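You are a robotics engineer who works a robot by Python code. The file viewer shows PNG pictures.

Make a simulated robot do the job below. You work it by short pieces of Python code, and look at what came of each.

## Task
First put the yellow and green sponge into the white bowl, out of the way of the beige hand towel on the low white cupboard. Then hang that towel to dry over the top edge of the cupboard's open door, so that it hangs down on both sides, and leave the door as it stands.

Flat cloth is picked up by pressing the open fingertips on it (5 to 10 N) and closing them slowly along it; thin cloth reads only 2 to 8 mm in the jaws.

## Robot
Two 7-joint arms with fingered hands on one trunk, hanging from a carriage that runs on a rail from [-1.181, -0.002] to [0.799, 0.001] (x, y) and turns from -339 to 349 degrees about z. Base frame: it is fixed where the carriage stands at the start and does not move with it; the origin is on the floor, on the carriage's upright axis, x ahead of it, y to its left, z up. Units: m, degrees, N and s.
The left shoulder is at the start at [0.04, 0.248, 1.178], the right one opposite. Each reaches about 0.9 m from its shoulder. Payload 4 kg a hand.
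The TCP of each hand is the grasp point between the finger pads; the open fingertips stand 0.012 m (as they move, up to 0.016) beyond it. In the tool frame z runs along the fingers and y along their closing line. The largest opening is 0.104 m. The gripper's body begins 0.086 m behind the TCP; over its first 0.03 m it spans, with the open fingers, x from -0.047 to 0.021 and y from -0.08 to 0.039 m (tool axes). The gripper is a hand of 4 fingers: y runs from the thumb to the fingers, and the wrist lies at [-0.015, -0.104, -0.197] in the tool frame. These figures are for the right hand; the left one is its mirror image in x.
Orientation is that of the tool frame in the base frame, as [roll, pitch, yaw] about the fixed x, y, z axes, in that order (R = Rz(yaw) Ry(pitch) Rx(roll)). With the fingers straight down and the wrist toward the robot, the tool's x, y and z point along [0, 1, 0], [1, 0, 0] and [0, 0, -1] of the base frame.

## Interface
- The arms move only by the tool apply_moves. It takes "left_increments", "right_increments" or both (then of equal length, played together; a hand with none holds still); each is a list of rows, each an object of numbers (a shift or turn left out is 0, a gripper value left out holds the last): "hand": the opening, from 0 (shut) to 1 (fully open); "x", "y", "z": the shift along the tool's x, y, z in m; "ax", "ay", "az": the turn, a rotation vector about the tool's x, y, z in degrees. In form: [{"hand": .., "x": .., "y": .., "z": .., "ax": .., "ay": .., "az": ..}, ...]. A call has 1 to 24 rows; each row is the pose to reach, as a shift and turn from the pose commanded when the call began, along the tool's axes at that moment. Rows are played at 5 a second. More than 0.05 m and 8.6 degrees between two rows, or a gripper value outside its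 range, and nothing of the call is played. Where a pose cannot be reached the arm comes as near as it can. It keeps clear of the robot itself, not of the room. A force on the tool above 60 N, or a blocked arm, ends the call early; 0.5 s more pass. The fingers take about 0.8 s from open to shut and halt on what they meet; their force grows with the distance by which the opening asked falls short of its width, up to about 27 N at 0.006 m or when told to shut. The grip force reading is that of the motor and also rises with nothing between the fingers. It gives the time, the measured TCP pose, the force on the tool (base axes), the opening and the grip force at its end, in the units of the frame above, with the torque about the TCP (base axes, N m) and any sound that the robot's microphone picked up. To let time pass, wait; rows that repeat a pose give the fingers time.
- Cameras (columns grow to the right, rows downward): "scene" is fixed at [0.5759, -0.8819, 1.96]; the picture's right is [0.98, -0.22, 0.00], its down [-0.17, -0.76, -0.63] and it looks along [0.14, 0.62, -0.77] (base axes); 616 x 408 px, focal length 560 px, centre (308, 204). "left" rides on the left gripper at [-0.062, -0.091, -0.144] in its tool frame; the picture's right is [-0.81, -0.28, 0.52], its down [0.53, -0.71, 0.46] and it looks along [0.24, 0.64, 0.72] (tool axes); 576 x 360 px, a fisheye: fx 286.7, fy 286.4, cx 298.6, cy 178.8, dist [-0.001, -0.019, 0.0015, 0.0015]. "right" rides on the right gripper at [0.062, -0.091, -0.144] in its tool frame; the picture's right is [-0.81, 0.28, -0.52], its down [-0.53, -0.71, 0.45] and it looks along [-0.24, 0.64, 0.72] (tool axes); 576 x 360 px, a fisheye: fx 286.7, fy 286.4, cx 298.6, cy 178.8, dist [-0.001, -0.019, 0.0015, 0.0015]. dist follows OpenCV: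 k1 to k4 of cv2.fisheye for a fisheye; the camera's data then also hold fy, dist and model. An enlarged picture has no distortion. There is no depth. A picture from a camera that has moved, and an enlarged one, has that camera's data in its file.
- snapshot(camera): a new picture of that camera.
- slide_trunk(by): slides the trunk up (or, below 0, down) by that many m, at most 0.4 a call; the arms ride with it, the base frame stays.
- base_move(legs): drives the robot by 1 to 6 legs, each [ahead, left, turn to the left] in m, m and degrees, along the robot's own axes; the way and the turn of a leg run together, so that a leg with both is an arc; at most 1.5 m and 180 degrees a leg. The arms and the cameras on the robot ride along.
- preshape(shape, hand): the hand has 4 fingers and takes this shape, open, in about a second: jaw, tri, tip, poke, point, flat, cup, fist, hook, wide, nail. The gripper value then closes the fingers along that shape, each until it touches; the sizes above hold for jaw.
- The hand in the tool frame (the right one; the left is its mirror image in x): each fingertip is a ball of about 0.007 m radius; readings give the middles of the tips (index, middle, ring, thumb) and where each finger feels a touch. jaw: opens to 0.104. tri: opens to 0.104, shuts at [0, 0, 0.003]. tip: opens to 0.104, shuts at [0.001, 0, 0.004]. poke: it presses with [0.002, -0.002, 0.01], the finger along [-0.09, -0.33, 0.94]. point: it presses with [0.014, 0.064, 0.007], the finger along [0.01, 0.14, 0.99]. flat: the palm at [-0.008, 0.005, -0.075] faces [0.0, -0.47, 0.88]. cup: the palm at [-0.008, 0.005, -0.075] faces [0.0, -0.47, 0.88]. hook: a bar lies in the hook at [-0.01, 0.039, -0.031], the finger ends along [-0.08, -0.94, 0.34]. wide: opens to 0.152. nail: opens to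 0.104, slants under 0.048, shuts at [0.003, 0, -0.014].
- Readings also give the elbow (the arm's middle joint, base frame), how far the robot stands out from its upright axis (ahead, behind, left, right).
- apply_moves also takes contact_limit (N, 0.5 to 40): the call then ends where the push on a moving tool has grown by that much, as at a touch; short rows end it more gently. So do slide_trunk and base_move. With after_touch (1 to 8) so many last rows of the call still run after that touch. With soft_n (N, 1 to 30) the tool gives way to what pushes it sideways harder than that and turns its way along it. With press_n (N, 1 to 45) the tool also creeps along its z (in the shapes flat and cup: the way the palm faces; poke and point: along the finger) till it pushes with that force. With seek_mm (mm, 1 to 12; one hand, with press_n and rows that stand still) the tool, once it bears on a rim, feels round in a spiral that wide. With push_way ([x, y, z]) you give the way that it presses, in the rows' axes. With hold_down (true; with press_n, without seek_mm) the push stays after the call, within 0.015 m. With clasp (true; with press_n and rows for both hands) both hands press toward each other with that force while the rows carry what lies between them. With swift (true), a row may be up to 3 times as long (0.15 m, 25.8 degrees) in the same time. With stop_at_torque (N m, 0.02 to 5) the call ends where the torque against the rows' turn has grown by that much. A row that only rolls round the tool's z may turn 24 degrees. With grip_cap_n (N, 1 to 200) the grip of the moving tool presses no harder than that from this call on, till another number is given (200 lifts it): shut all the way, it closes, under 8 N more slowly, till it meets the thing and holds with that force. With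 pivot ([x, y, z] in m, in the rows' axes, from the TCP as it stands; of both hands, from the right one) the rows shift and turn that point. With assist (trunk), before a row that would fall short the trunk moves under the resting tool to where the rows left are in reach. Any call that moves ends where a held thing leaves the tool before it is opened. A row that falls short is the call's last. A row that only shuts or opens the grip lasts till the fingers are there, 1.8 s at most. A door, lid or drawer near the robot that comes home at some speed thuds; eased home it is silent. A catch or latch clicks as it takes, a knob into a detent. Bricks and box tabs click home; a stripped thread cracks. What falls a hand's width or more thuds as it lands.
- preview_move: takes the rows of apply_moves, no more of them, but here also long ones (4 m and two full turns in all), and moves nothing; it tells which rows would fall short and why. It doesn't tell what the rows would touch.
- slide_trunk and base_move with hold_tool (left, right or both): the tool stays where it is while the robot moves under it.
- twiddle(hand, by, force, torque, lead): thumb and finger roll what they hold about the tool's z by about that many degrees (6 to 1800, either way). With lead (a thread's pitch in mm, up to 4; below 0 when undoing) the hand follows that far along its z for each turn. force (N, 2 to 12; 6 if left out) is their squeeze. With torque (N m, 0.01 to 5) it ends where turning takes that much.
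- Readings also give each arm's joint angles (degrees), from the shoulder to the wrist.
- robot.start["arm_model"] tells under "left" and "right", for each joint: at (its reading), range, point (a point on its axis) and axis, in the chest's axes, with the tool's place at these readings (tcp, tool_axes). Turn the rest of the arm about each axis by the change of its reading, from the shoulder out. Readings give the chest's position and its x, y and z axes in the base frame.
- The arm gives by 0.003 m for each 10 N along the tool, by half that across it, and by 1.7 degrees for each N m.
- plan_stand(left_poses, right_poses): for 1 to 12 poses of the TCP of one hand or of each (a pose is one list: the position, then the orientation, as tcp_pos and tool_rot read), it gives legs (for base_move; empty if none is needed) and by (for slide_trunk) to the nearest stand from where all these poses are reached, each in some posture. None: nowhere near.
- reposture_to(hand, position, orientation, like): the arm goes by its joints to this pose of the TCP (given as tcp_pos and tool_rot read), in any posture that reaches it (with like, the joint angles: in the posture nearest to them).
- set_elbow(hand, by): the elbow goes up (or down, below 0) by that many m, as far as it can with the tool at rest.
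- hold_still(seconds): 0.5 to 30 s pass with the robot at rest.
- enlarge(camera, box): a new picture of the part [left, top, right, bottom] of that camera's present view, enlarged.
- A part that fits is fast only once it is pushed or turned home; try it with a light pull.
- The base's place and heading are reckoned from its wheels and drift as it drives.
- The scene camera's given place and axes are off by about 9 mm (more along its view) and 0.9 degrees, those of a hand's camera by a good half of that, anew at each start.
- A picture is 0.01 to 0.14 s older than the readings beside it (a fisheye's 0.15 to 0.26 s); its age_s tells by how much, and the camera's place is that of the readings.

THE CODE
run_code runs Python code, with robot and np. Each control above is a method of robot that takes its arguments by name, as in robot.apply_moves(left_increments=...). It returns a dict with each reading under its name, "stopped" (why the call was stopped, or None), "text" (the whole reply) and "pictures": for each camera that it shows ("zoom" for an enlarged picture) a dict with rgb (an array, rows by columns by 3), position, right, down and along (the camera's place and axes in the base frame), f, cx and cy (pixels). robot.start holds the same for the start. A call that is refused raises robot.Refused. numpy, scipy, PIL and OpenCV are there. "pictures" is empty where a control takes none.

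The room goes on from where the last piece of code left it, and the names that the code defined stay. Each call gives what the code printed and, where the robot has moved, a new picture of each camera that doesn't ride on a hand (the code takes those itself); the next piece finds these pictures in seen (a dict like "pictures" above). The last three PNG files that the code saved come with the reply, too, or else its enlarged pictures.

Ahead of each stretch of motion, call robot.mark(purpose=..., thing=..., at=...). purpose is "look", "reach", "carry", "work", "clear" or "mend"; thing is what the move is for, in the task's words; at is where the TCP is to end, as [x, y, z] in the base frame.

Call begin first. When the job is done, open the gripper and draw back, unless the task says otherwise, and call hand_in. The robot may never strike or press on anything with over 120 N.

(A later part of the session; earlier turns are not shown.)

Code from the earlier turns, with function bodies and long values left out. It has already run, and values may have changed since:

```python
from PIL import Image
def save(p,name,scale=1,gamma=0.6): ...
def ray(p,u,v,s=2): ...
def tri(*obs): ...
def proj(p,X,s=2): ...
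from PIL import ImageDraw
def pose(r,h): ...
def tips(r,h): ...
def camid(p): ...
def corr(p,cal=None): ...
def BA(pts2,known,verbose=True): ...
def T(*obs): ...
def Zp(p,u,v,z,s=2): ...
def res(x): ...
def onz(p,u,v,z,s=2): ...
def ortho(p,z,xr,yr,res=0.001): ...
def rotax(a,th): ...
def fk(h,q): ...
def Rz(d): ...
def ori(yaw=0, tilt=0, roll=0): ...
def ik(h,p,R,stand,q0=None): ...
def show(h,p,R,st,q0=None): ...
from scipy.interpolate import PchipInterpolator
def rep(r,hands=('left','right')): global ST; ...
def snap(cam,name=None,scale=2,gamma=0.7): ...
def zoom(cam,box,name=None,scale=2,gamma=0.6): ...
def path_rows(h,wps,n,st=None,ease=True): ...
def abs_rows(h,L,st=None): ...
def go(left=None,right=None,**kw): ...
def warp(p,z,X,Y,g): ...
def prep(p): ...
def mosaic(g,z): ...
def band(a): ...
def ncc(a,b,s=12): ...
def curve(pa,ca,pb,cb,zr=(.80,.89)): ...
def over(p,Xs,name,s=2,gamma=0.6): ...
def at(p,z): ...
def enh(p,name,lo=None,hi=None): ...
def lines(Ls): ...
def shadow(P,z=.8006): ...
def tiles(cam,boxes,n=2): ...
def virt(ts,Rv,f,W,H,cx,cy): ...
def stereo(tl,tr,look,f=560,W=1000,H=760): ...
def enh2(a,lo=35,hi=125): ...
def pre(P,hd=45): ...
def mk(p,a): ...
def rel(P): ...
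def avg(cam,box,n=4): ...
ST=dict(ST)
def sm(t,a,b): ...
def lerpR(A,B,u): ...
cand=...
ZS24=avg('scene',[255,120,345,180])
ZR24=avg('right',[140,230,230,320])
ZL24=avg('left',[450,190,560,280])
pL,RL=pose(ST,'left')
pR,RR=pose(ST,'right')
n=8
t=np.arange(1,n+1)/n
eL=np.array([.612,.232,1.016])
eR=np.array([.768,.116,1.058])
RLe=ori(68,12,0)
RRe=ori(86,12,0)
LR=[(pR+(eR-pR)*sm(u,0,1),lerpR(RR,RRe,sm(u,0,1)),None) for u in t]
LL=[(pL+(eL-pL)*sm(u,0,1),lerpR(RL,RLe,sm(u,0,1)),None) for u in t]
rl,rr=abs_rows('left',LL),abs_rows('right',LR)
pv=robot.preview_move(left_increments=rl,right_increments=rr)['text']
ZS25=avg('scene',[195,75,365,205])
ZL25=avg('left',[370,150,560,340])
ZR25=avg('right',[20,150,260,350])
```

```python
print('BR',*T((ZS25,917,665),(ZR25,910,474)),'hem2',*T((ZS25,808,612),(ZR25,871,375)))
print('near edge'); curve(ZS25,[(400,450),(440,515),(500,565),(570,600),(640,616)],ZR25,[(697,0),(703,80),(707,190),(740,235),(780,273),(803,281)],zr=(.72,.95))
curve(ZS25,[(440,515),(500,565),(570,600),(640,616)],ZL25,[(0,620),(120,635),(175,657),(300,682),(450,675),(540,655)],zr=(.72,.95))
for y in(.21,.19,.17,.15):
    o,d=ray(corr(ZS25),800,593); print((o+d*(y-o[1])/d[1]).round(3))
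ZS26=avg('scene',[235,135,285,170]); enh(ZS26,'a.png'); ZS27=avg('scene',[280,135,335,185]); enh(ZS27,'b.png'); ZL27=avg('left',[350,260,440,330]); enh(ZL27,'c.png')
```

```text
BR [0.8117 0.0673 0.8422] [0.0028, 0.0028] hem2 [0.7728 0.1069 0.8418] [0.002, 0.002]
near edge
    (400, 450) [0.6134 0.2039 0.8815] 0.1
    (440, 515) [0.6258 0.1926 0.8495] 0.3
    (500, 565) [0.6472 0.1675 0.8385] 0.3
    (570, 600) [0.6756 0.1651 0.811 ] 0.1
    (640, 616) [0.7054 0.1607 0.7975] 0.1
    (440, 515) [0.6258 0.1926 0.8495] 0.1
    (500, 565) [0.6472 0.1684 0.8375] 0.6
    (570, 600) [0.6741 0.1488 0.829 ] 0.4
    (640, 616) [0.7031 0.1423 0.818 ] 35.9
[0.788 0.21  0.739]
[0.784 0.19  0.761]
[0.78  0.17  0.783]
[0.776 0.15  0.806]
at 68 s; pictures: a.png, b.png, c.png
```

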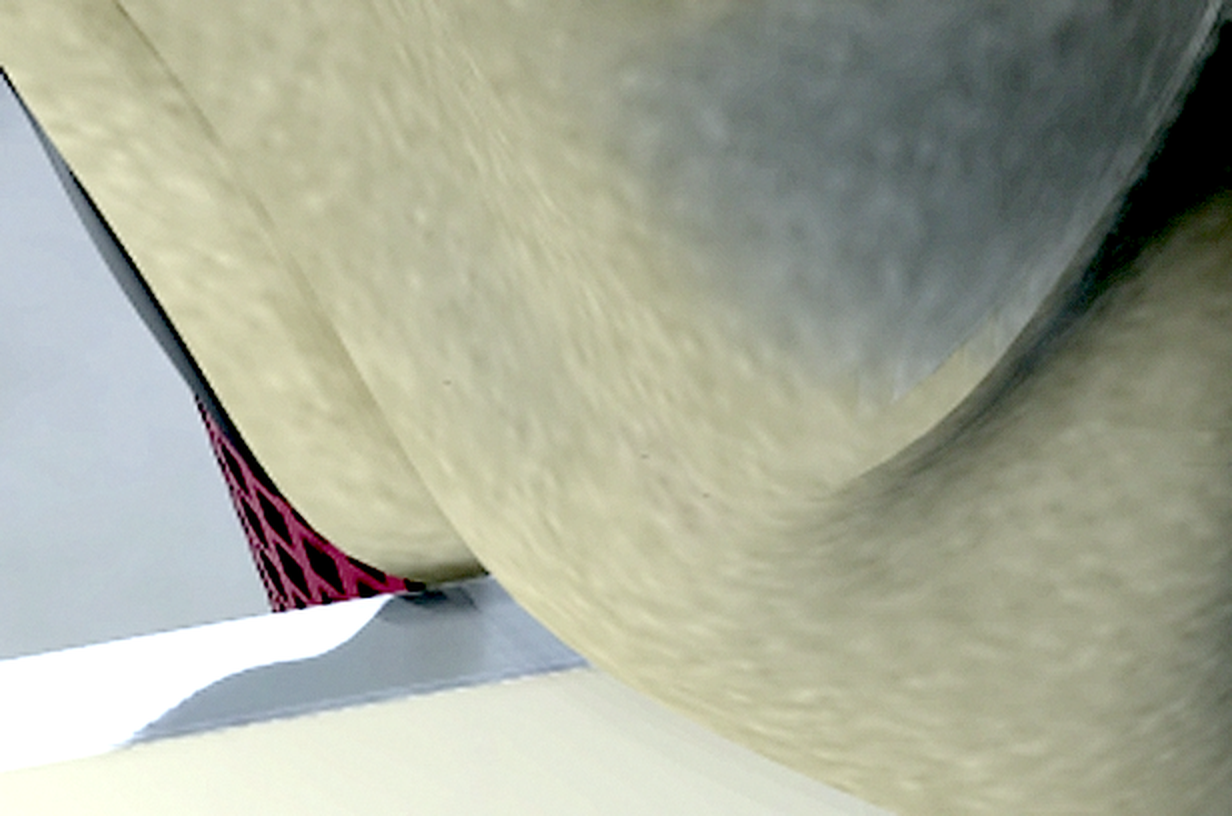

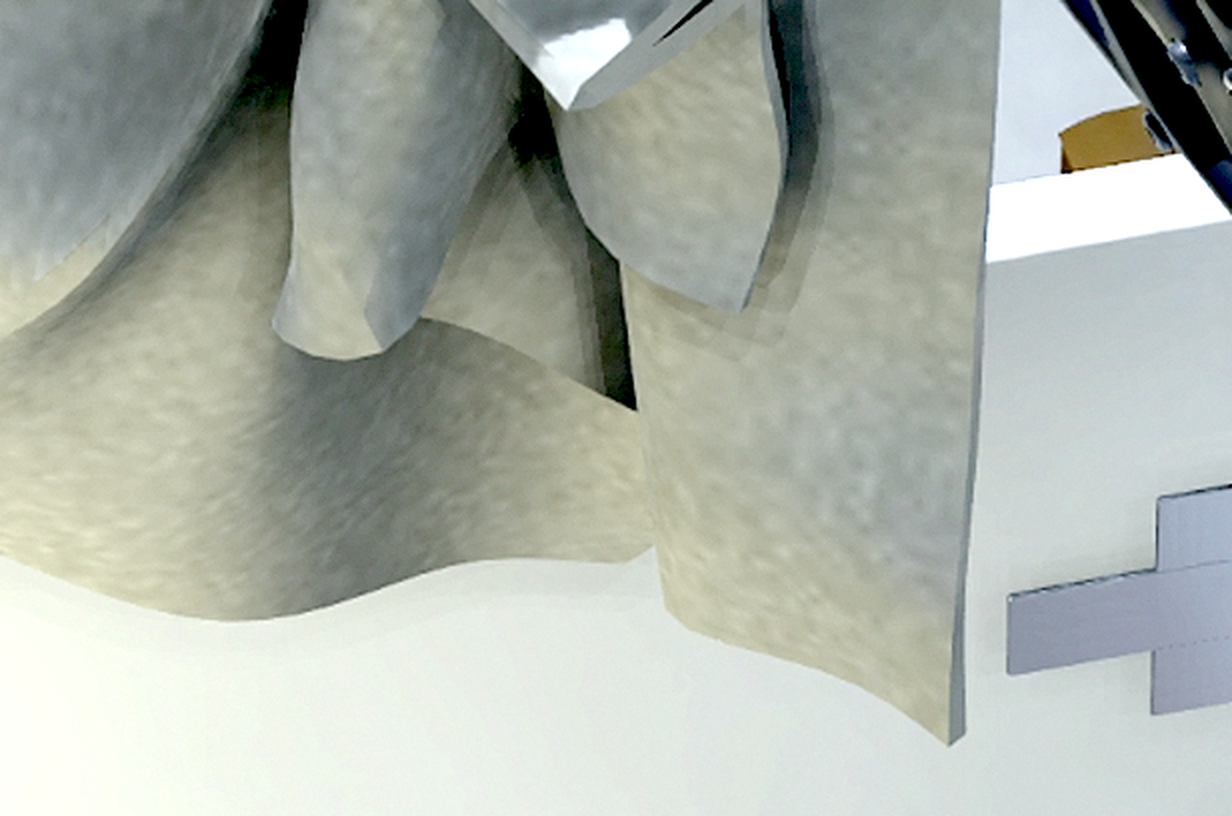

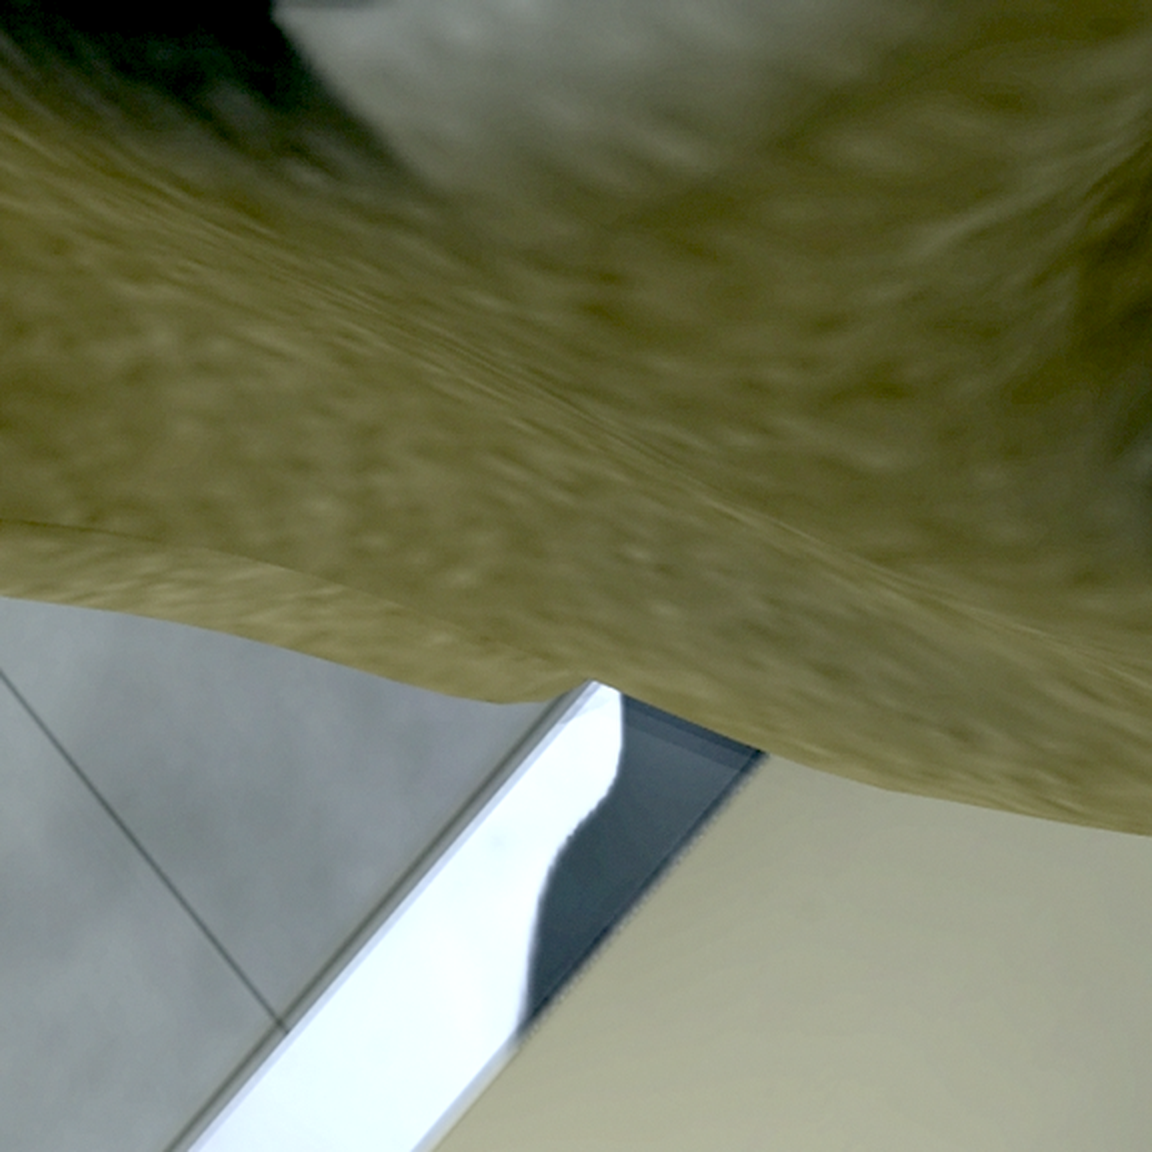

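```python
pL,RL=pose(ST,'left'); pR,RR=pose(ST,'right')
n=13; t=np.arange(1,n+1)/n
eL=np.array([.597,.222,.972]); eR=np.array([.790,.250,1.014])
RLe=ori(84,12,0); RRe=ori(99,14,0)
LR=[(pR+(eR-pR)*np.array([sm(u,0,1),sm(u,0,1),sm(u,0,.8)]),lerpR(RR,RRe,sm(u,0.1,1)),None) for u in t]
LL=[(pL+(eL-pL)*np.array([sm(u,0.1,1),sm(u,.3,1),sm(u,0,.8)]),lerpR(RL,RLe,sm(u,0,1)),None) for u in t]
print([round(float(np.linalg.norm(a[0]-b[0])),3) for a,b in zip(LL,LR)])
rl,rr=abs_rows('left',LL),abs_rows('right',LR)
pv=robot.preview_move(left_increments=rl,right_increments=rr)['text']; print(pv)
if 'every row is in reach' in pv:
    robot.mark(purpose='carry',thing='beige hand towel',at=list(map(float,eR)))
    r=go(left=rl,right=rr)
```

```text
[0.197, 0.194, 0.191, 0.188, 0.185, 0.184, 0.184, 0.185, 0.188, 0.192, 0.196, 0.198, 0.199]
every row is in reach
left fingertips at the last pose, as now bent (base frame): [[0.602, 0.233, 0.97], [0.586, 0.233, 0.97], [0.569, 0.231, 0.972], [0.597, 0.215, 0.969]]
right fingertips at the last pose, as now bent (base frame): [[0.781, 0.265, 1.014], [0.799, 0.265, 1.014], [0.817, 0.262, 1.015], [0.785, 0.244, 1.012]]
t 71.3 stopped None base [0.4864, 0.0019, 44.9] chest [0.4843, -0.0, 1.5579]
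  left [0.5975, 0.2233, 0.9717] [167.7, -0.1, 174.3] F [0.1, 0.5, 0.3] gap 0.0055 grip 19.9 q [-15.1, 14.5, -61.6, 97.9, -54.2, -92.1, 107.5] el [0.2462, 0.197, 1.2425]
  right [0.7903, 0.2504, 1.0152] [165.9, -0.1, -171.4] F [-0.3, 0.0, -0.9] gap 0.0092 grip 19.7 q [15.0, 39.7, -63.2, 101.4, 27.1, -23.0, 6.1] el [0.8761, -0.2197, 1.3032]
at 71 s; pictures: scene
```

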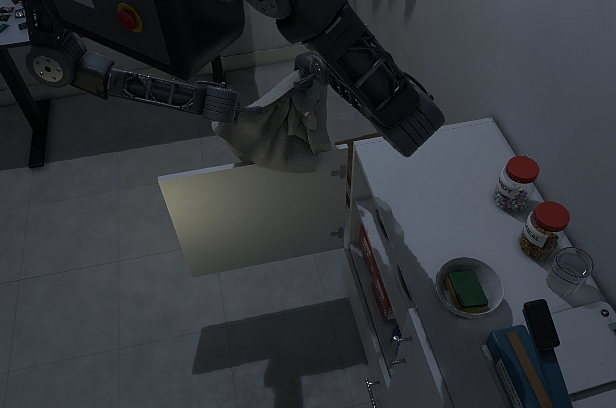

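```python
ZS28=avg('scene',[195,75,365,205]); enh(ZS28,'a.png'); L28=snap('left','b.png',2,.5); ZR28=avg('right',[20,170,280,360]); enh(ZR28,'c.png')
```

```text
at 73 s; pictures: a.png, b.png, c.png
```

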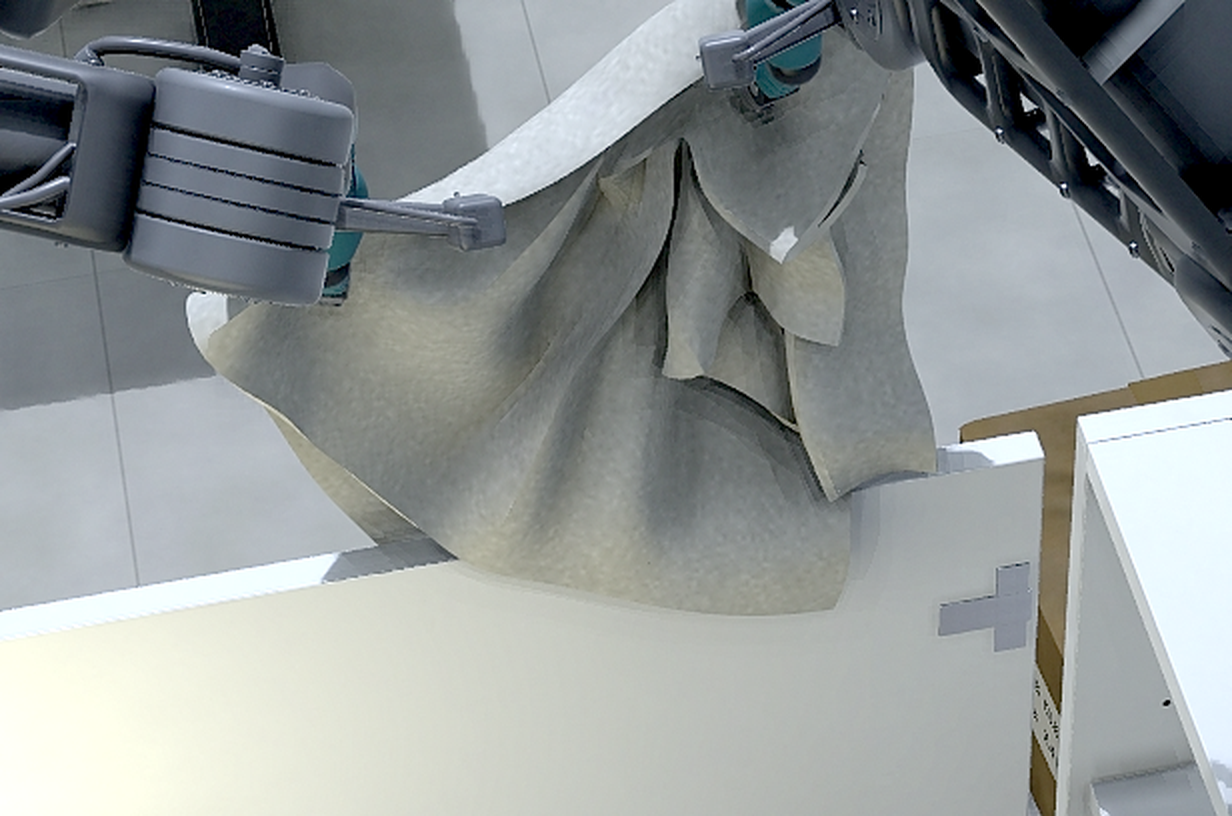

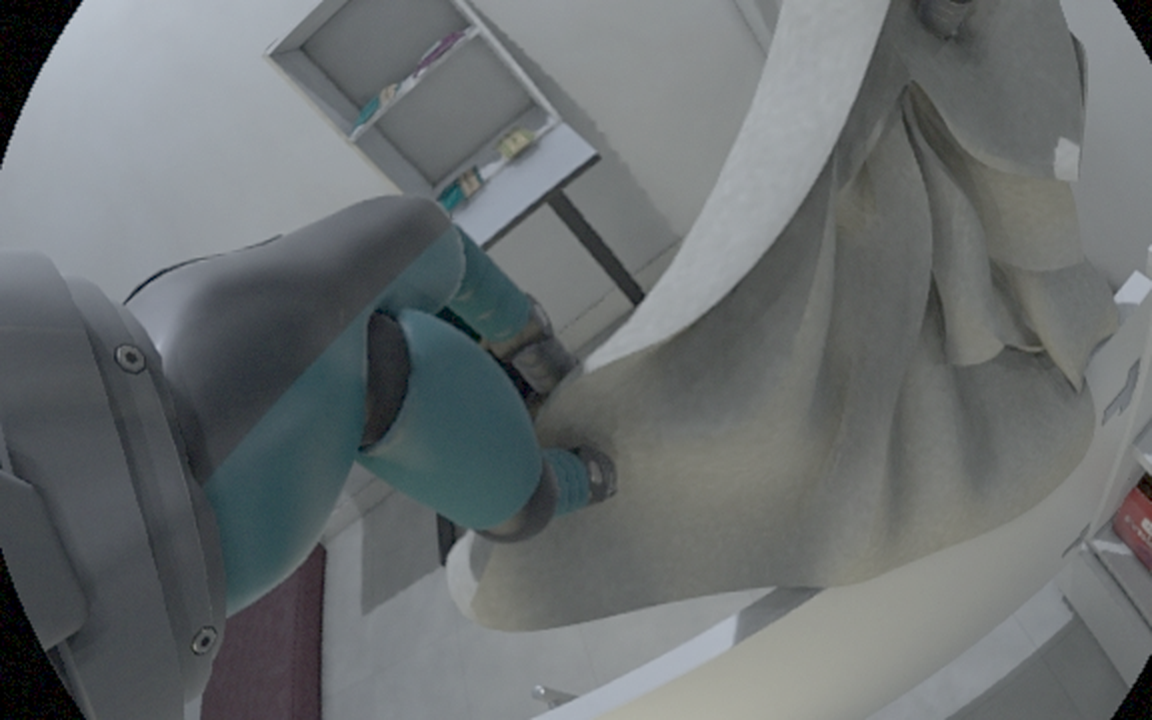

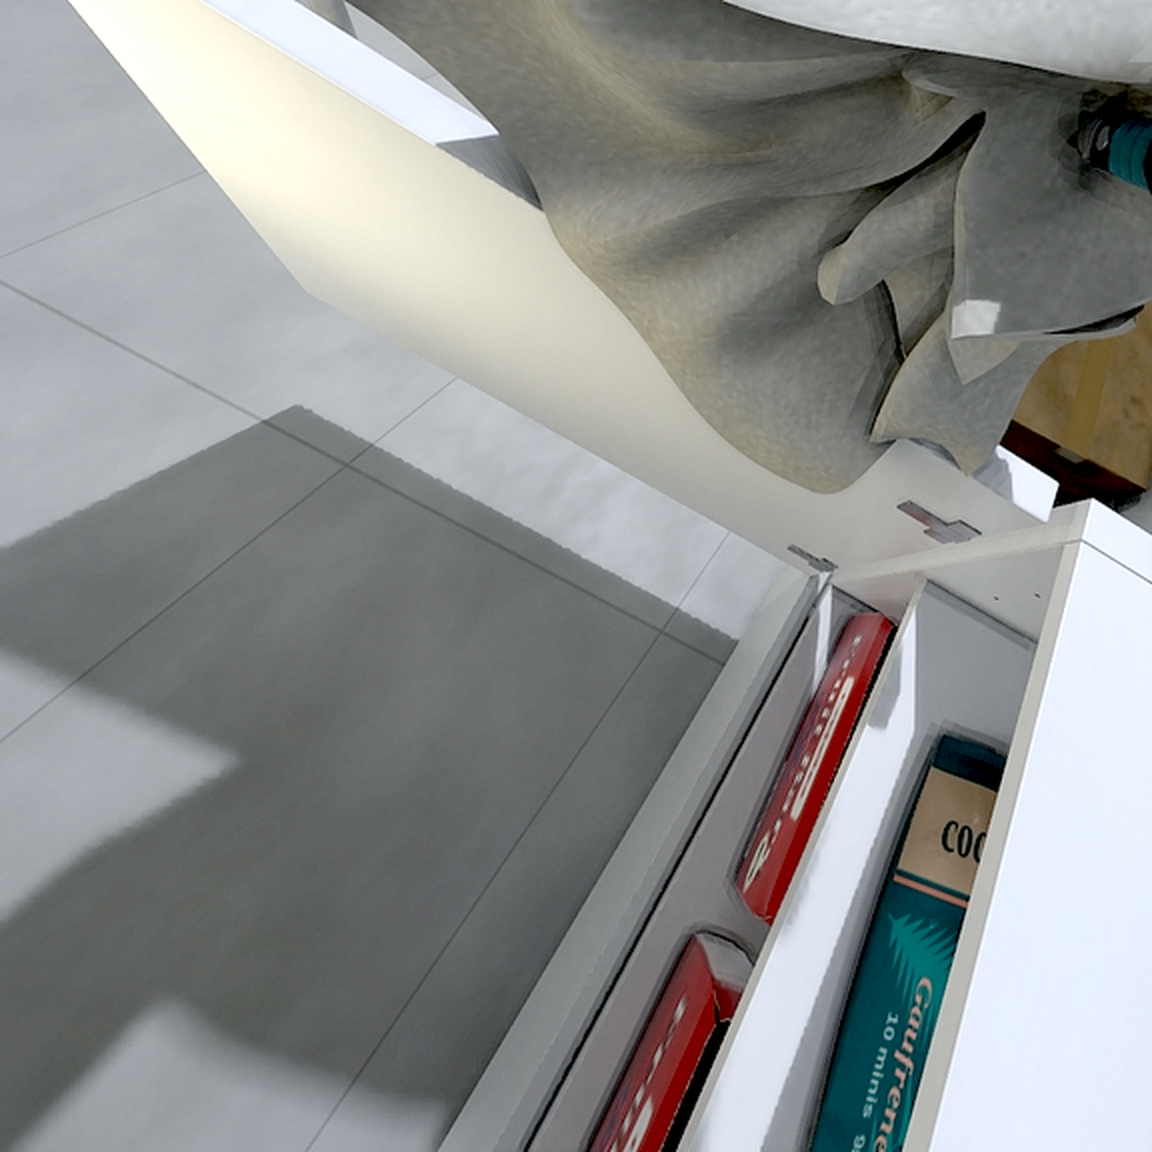

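```python
print('hem2',*T((ZS28,833,500),(ZR28,873,440)),'BR',*T((ZS28,935,472),(ZR28,968,478)),'corner',*T((ZS28,835,608),(L28,1085,450)))
pL,RL=pose(ST,'left'); pR,RR=pose(ST,'right')
n=5; t=np.arange(1,n+1)/n
eL=np.array([.612,.226,.968]); eR=np.array([.798,.274,1.026])
RRe=ori(103,16,0)
LR=[(pR+(eR-pR)*np.array([sm(u,0,1),sm(u,0,1),sm(u,0,.7)]),lerpR(RR,RRe,sm(u,0,1)),None) for u in t]
LL=[(pL+(eL-pL)*sm(u,0,1),RL,None) for u in t]
print([round(float(np.linalg.norm(a[0]-b[0])),3) for a,b in zip(LL,LR)])
rl,rr=abs_rows('left',LL),abs_rows('right',LR)
pv=robot.preview_move(left_increments=rl,right_increments=rr)['text']; print(pv)
if 'every row is in reach' in pv:
    robot.mark(purpose='carry',thing='beige hand towel',at=list(map(float,eR)))
    r=go(left=rl,right=rr)
```

```text
hem2 [0.8034 0.1989 0.8092] [0.0013, 0.0013] BR [0.8528 0.2046 0.8105] [0.002, 0.002] corner [0.8009 0.1911 0.7459] [0.0008, 0.0008]
[0.2, 0.2, 0.201, 0.201, 0.201]
every row is in reach
left fingertips at the last pose, as now bent (base frame): [[0.617, 0.236, 0.967], [0.601, 0.235, 0.966], [0.584, 0.234, 0.969], [0.61, 0.218, 0.966]]
right fingertips at the last pose, as now bent (base frame): [[0.787, 0.288, 1.025], [0.806, 0.288, 1.024], [0.823, 0.288, 1.026], [0.791, 0.267, 1.023]]
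t 74.3 stopped None base [0.4864, 0.0019, 44.9] chest [0.4841, -0.0, 1.5579]
  left [0.6115, 0.2254, 0.9673] [167.7, -0.1, 174.3] F [-0.1, 0.3, 0.6] gap 0.0055 grip 20.7 q [-13.6, 12.7, -61.1, 95.7, -53.7, -91.5, 106.9] el [0.2603, 0.1935, 1.2405]
  right [0.7977, 0.274, 1.0258] [164.1, 0.0, -166.8] F [-0.8, 0.2, -0.1] gap 0.0092 grip 19.5 q [24.5, 40.0, -70.9, 98.4, 37.8, -18.9, 0.0] el [0.9044, -0.1944, 1.319]
at 74 s; pictures: scene
```

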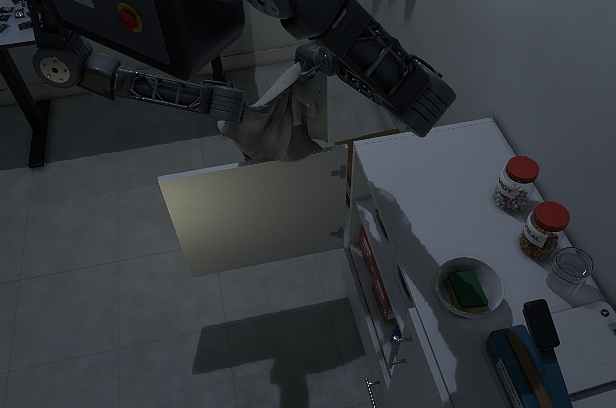

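```python
ZS29=avg('scene',[205,70,375,200]); enh(ZS29,'a.png'); ZL29=avg('left',[400,60,576,310]); enh(ZL29,'b.png'); ZR29=avg('right',[20,190,280,360]); enh(ZR29,'c.png')
```

```text
at 77 s; pictures: a.png, b.png, c.png
```

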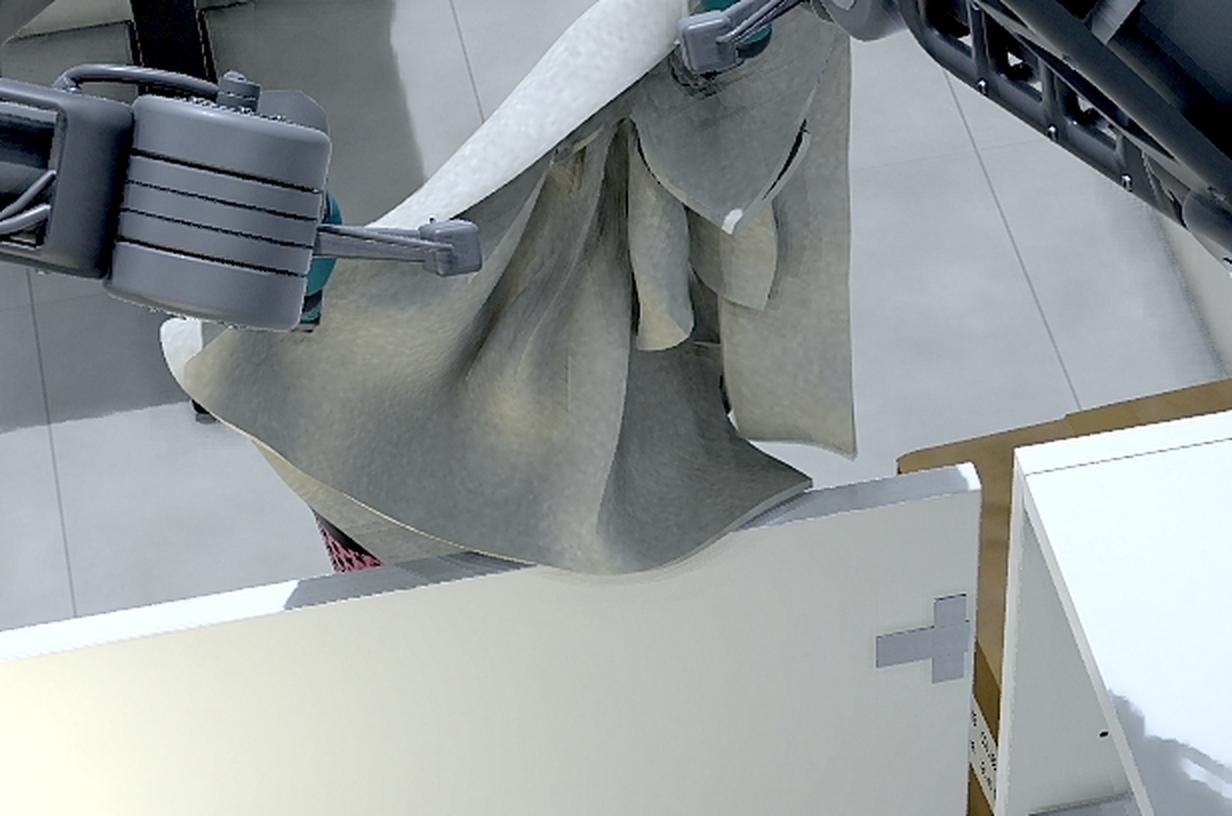

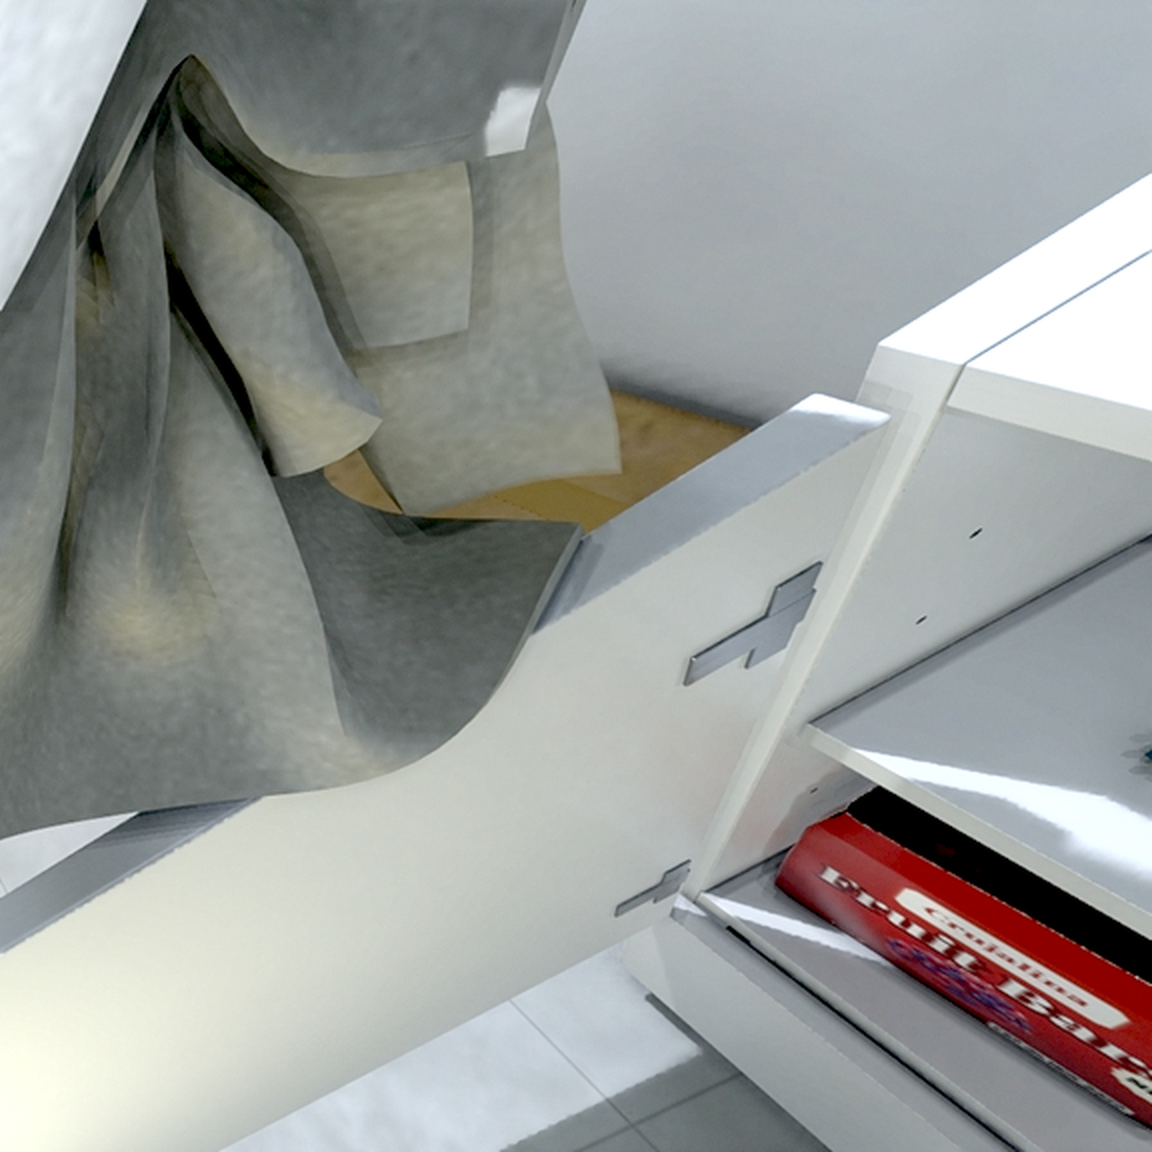

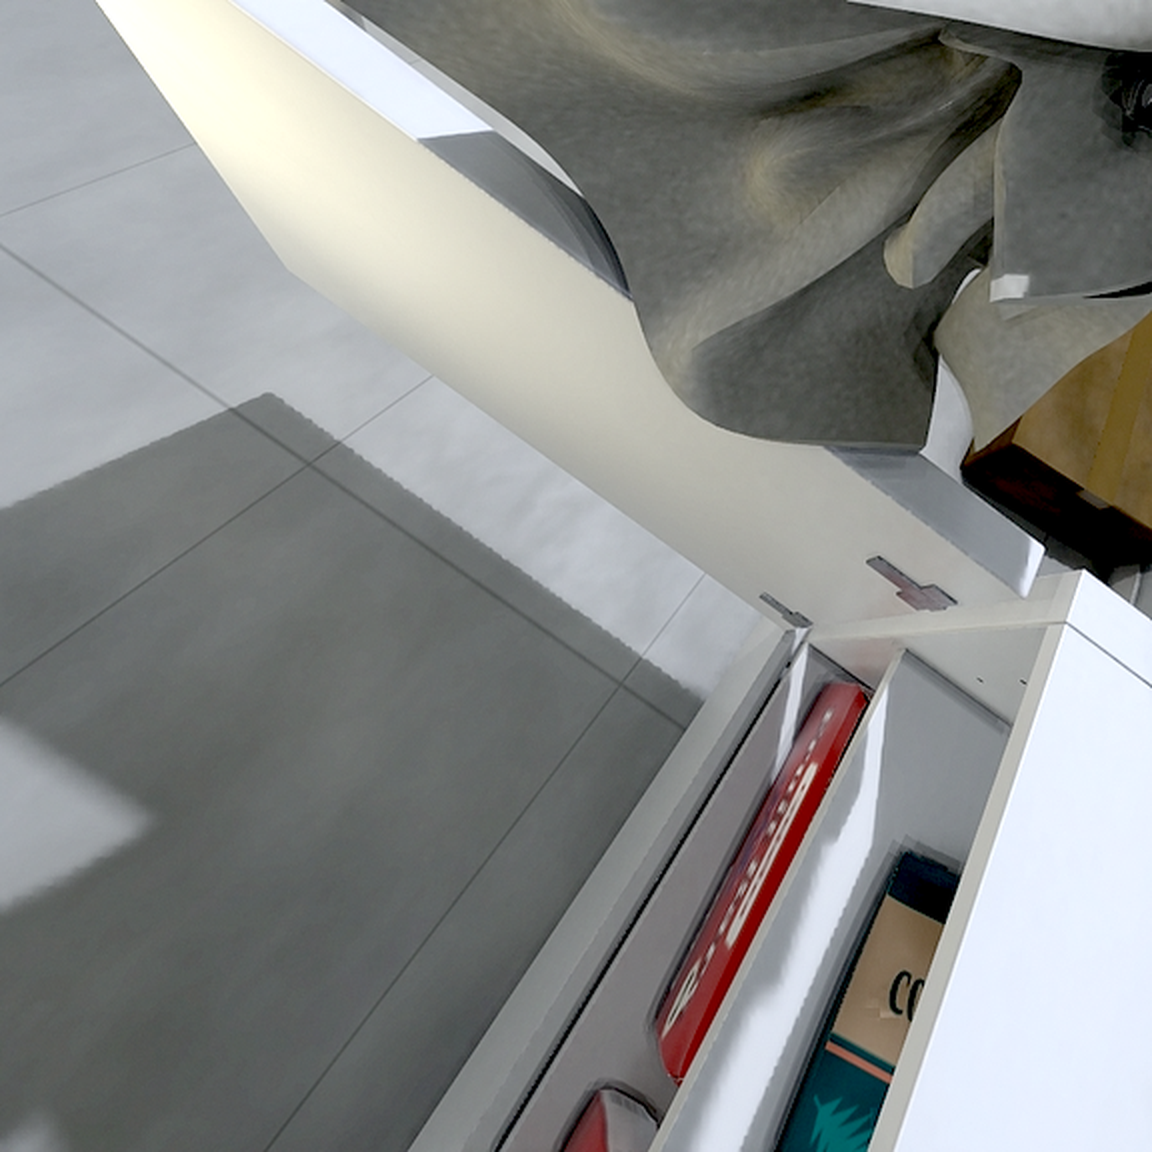

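```python
print('BR',*T((ZS29,856,460),(ZL29,622,473),(ZR29,975,447)),'hem2',*T((ZS29,738,437),(ZL29,403,512)),'corner',*T((ZS29,811,482),(ZL29,581,526),(ZR29,922,447)))
pL,RL=pose(ST,'left'); pR,RR=pose(ST,'right')
n=10; t=np.arange(1,n+1)/n
eL=np.array([.600,.185,.958]); eR=np.array([.796,.160,.984])
RRe=ori(90,14,0)
uy=sm(t,0,1); 
zf=PchipInterpolator([0,.25,.6,1],[0,.68,.92,1])
LR=[(pR+(eR-pR)*np.array([u,u,zf(u)]),lerpR(RR,RRe,sm(s,0.3,1)),None) for u,s in zip(uy,t)]
LL=[(pL+(eL-pL)*np.array([sm(s,.2,1),sm(s,0,.8),sm(s,.3,1)]),RL,None) for s in t]
print([round(float(np.linalg.norm(a[0]-b[0])),3) for a,b in zip(LL,LR)])
rl,rr=abs_rows('left',LL),abs_rows('right',LR)
pv=robot.preview_move(left_increments=rl,right_increments=rr)['text']; print(pv)
if 'every row is in reach' in pv:
    robot.mark(purpose='carry',thing='beige hand towel',at=list(map(float,eR)))
    r=go(left=rl,right=rr)
```

```text
BR [0.8535 0.2414 0.7994] [0.0016, 0.002, 0.0022] hem2 [0.8031 0.2719 0.7983] [0.0, 0.0] corner [0.8298 0.231  0.801 ] [0.0016, 0.0023, 0.0035]
[0.2, 0.196, 0.193, 0.191, 0.191, 0.192, 0.194, 0.196, 0.198, 0.199]
every row is in reach
left fingertips at the last pose, as now bent (base frame): [[0.605, 0.195, 0.957], [0.589, 0.195, 0.957], [0.572, 0.193, 0.959], [0.599, 0.178, 0.957]]
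right fingertips at the last pose, as now bent (base frame): [[0.79, 0.176, 0.983], [0.808, 0.172, 0.983], [0.825, 0.168, 0.984], [0.789, 0.155, 0.981]]
t 79.6 stopped None base [0.4864, 0.0019, 44.9] chest [0.4842, -0.0, 1.5579]
  left [0.599, 0.1837, 0.9587] [167.7, -0.1, 174.3] F [0.7, -0.2, -0.5] gap 0.0055 grip 20.7 q [-16.2, 10.1, -63.8, 92.2, -57.2, -92.6, 110.5] el [0.2594, 0.173, 1.242]
  right [0.7974, 0.1585, 0.9832] [165.8, 0.1, 179.9] F [0.0, 0.3, -1.9] gap 0.0088 grip 19.8 q [-9.7, 42.7, -45.2, 106.1, 15.0, -17.4, 8.4] el [0.8138, -0.3098, 1.3045]
at 80 s; pictures: scene
```

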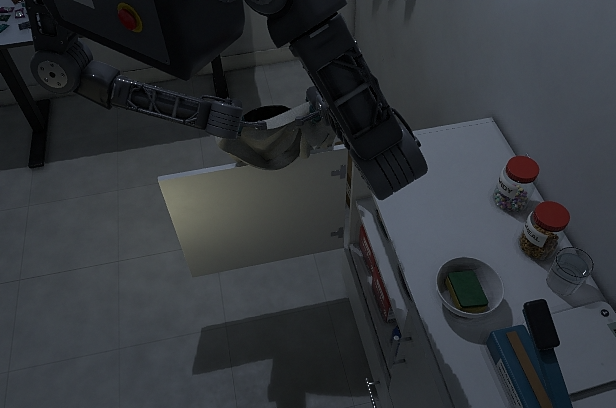

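```python
ZS30=avg('scene',[200,95,360,205]); enh(ZS30,'a.png'); ZL30=avg('left',[380,100,576,330]); enh(ZL30,'b.png'); ZR30=avg('right',[0,130,280,360]); enh(ZR30,'c.png')
```

```text
at 80 s; pictures: a.png, b.png, c.png
```

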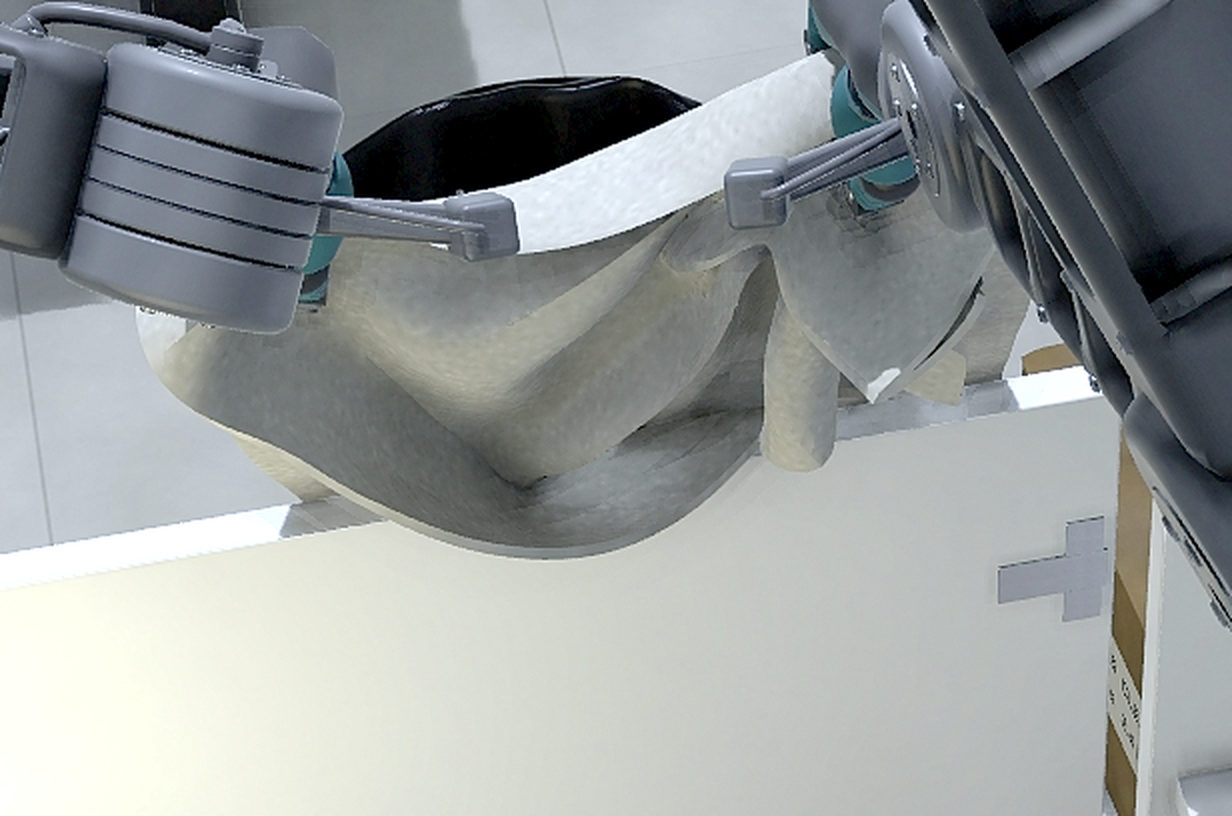

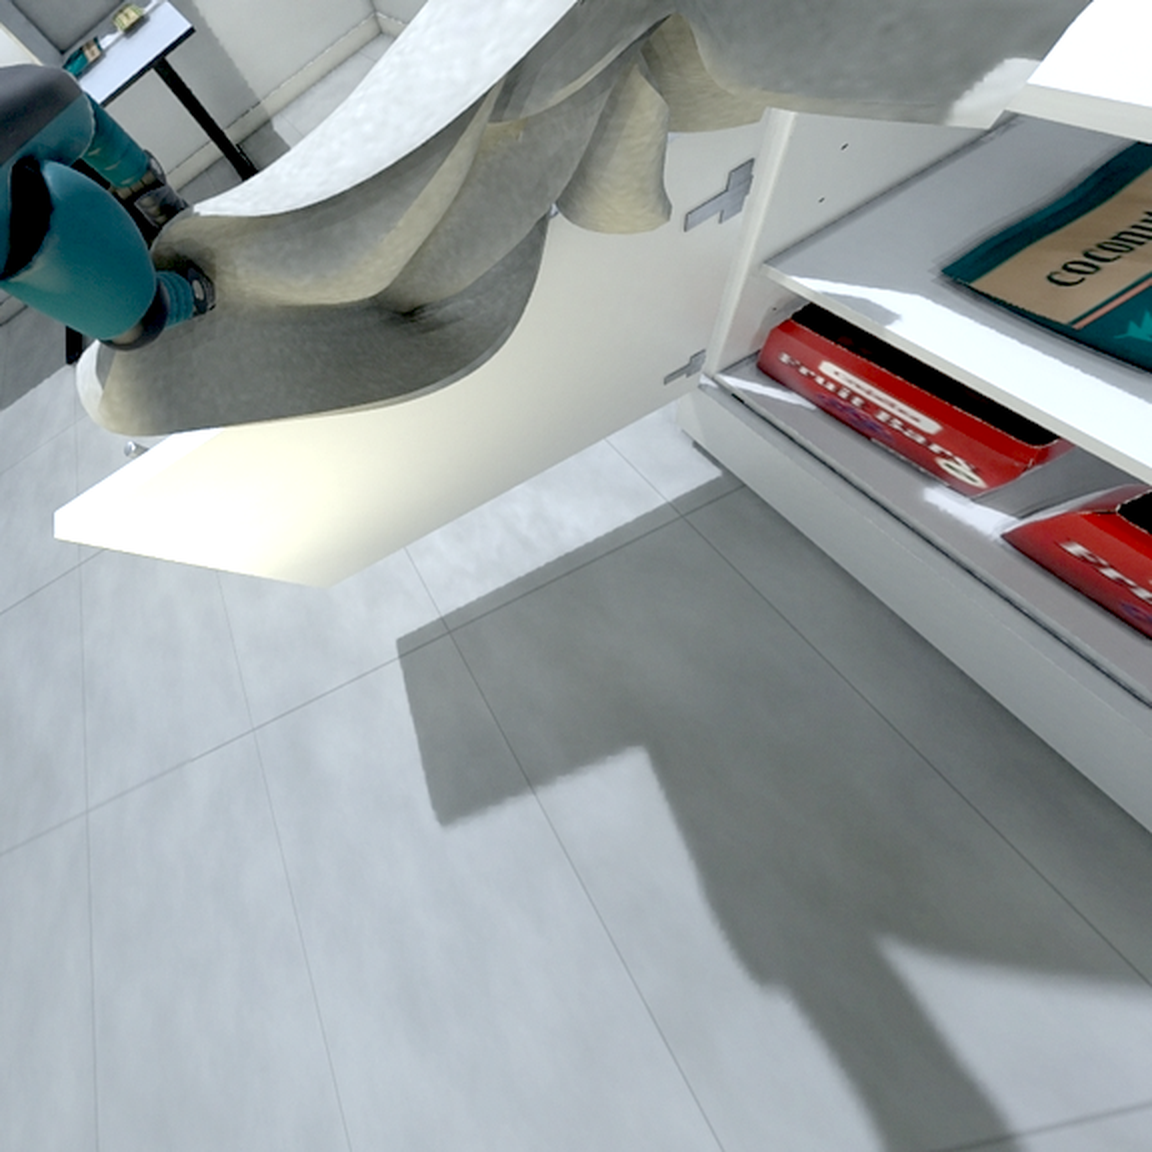

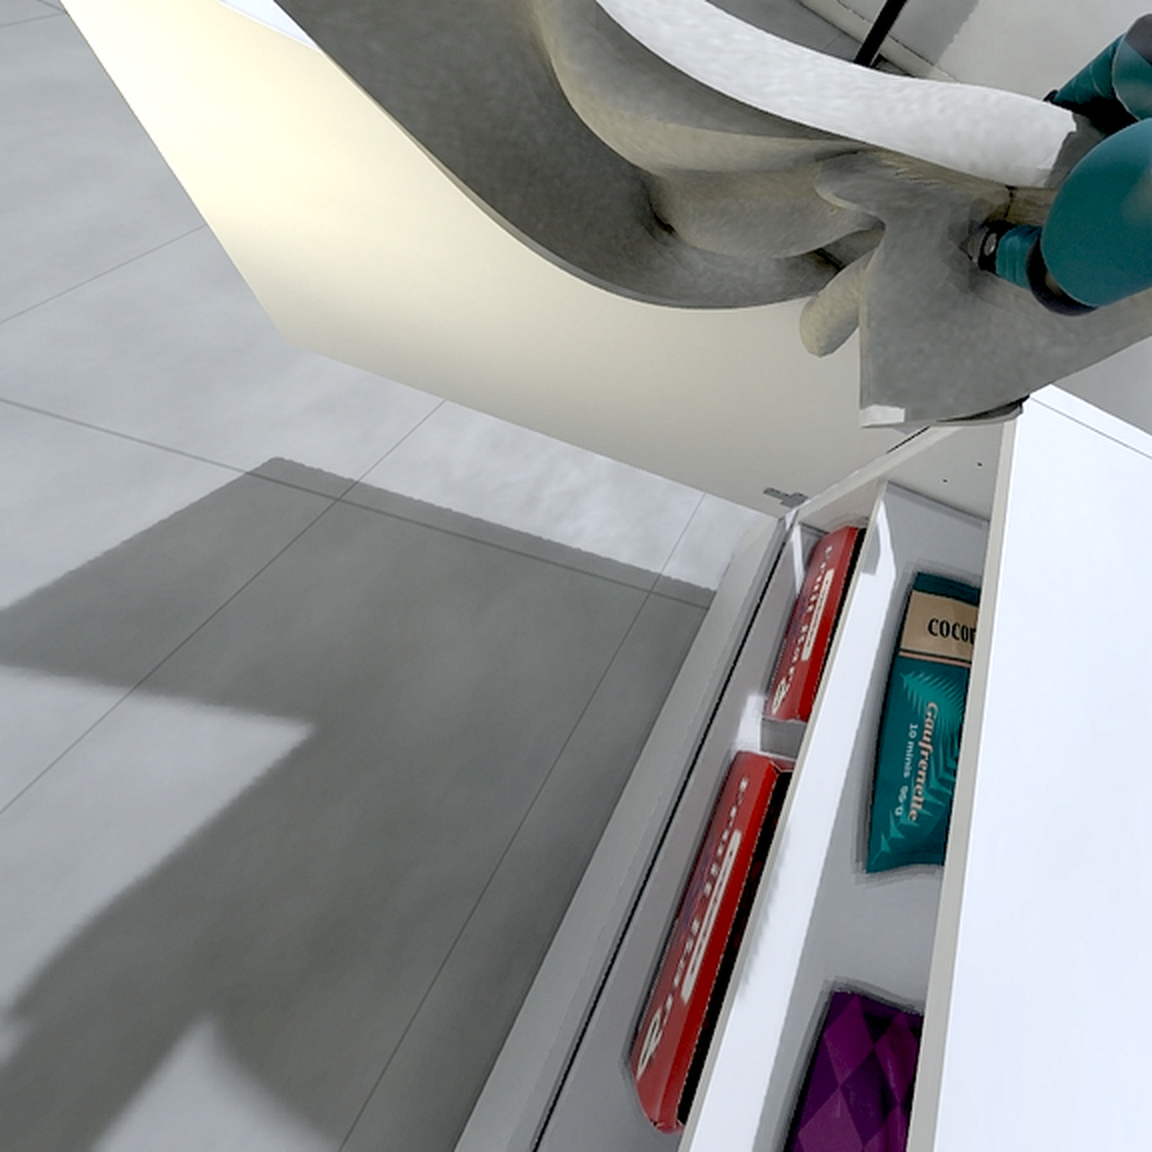

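```python
pL,RL=pose(ST,'left'); pR,RR=pose(ST,'right')
n=8; t=np.arange(1,n+1)/n
eL=np.array([.597,.172,.890]); eR=np.array([.797,.145,.912])
LR=[(pR+(eR-pR)*sm(s,0,1),RR,None) for s in t]
LL=[(pL+(eL-pL)*sm(s,0,1),RL,None) for s in t]
rl,rr=abs_rows('left',LL),abs_rows('right',LR)
pv=robot.preview_move(left_increments=rl,right_increments=rr)['text']; print(pv)
if 'every row is in reach' in pv:
    robot.mark(purpose='carry',thing='beige hand towel',at=list(map(float,eR)))
    r=go(left=rl,right=rr)
```

```text
every row is in reach
left fingertips at the last pose, as now bent (base frame): [[0.603, 0.184, 0.889], [0.587, 0.183, 0.888], [0.57, 0.181, 0.891], [0.596, 0.166, 0.888]]
right fingertips at the last pose, as now bent (base frame): [[0.789, 0.162, 0.912], [0.807, 0.159, 0.911], [0.824, 0.154, 0.913], [0.789, 0.141, 0.91]]
t 82.1 stopped None base [0.4864, 0.0019, 44.9] chest [0.4842, -0.0, 1.5575]
  left [0.5972, 0.1735, 0.8896] [167.7, -0.1, 174.3] F [0.0, 0.2, -0.1] gap 0.0055 grip 20.0 q [-13.5, 5.1, -64.3, 74.9, -57.1, -86.4, 120.4] el [0.2927, 0.1589, 1.2364]
  right [0.7976, 0.1464, 0.9117] [165.8, 0.1, 179.9] F [0.3, 0.1, -1.4] gap 0.0089 grip 19.6 q [-7.5, 38.1, -49.2, 91.5, 14.6, -7.0, 6.5] el [0.8034, -0.2881, 1.2878]
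at 82 s; pictures: scene
```

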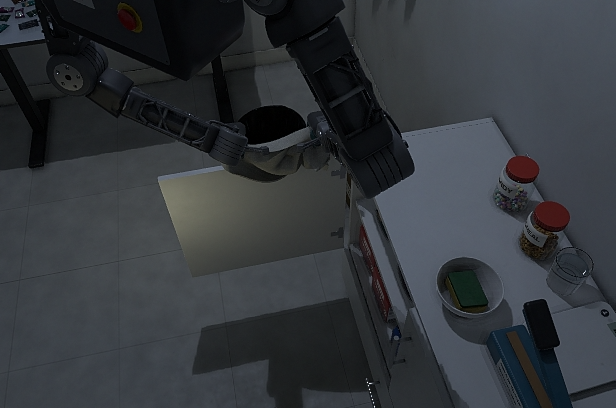

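```python
ZS31=avg('scene',[200,110,360,220]); enh(ZS31,'a.png'); L31=snap('left','b.png',2,.5); R31=snap('right','c.png',2,.5)
```

```text
at 82 s; pictures: a.png, b.png, c.png
```

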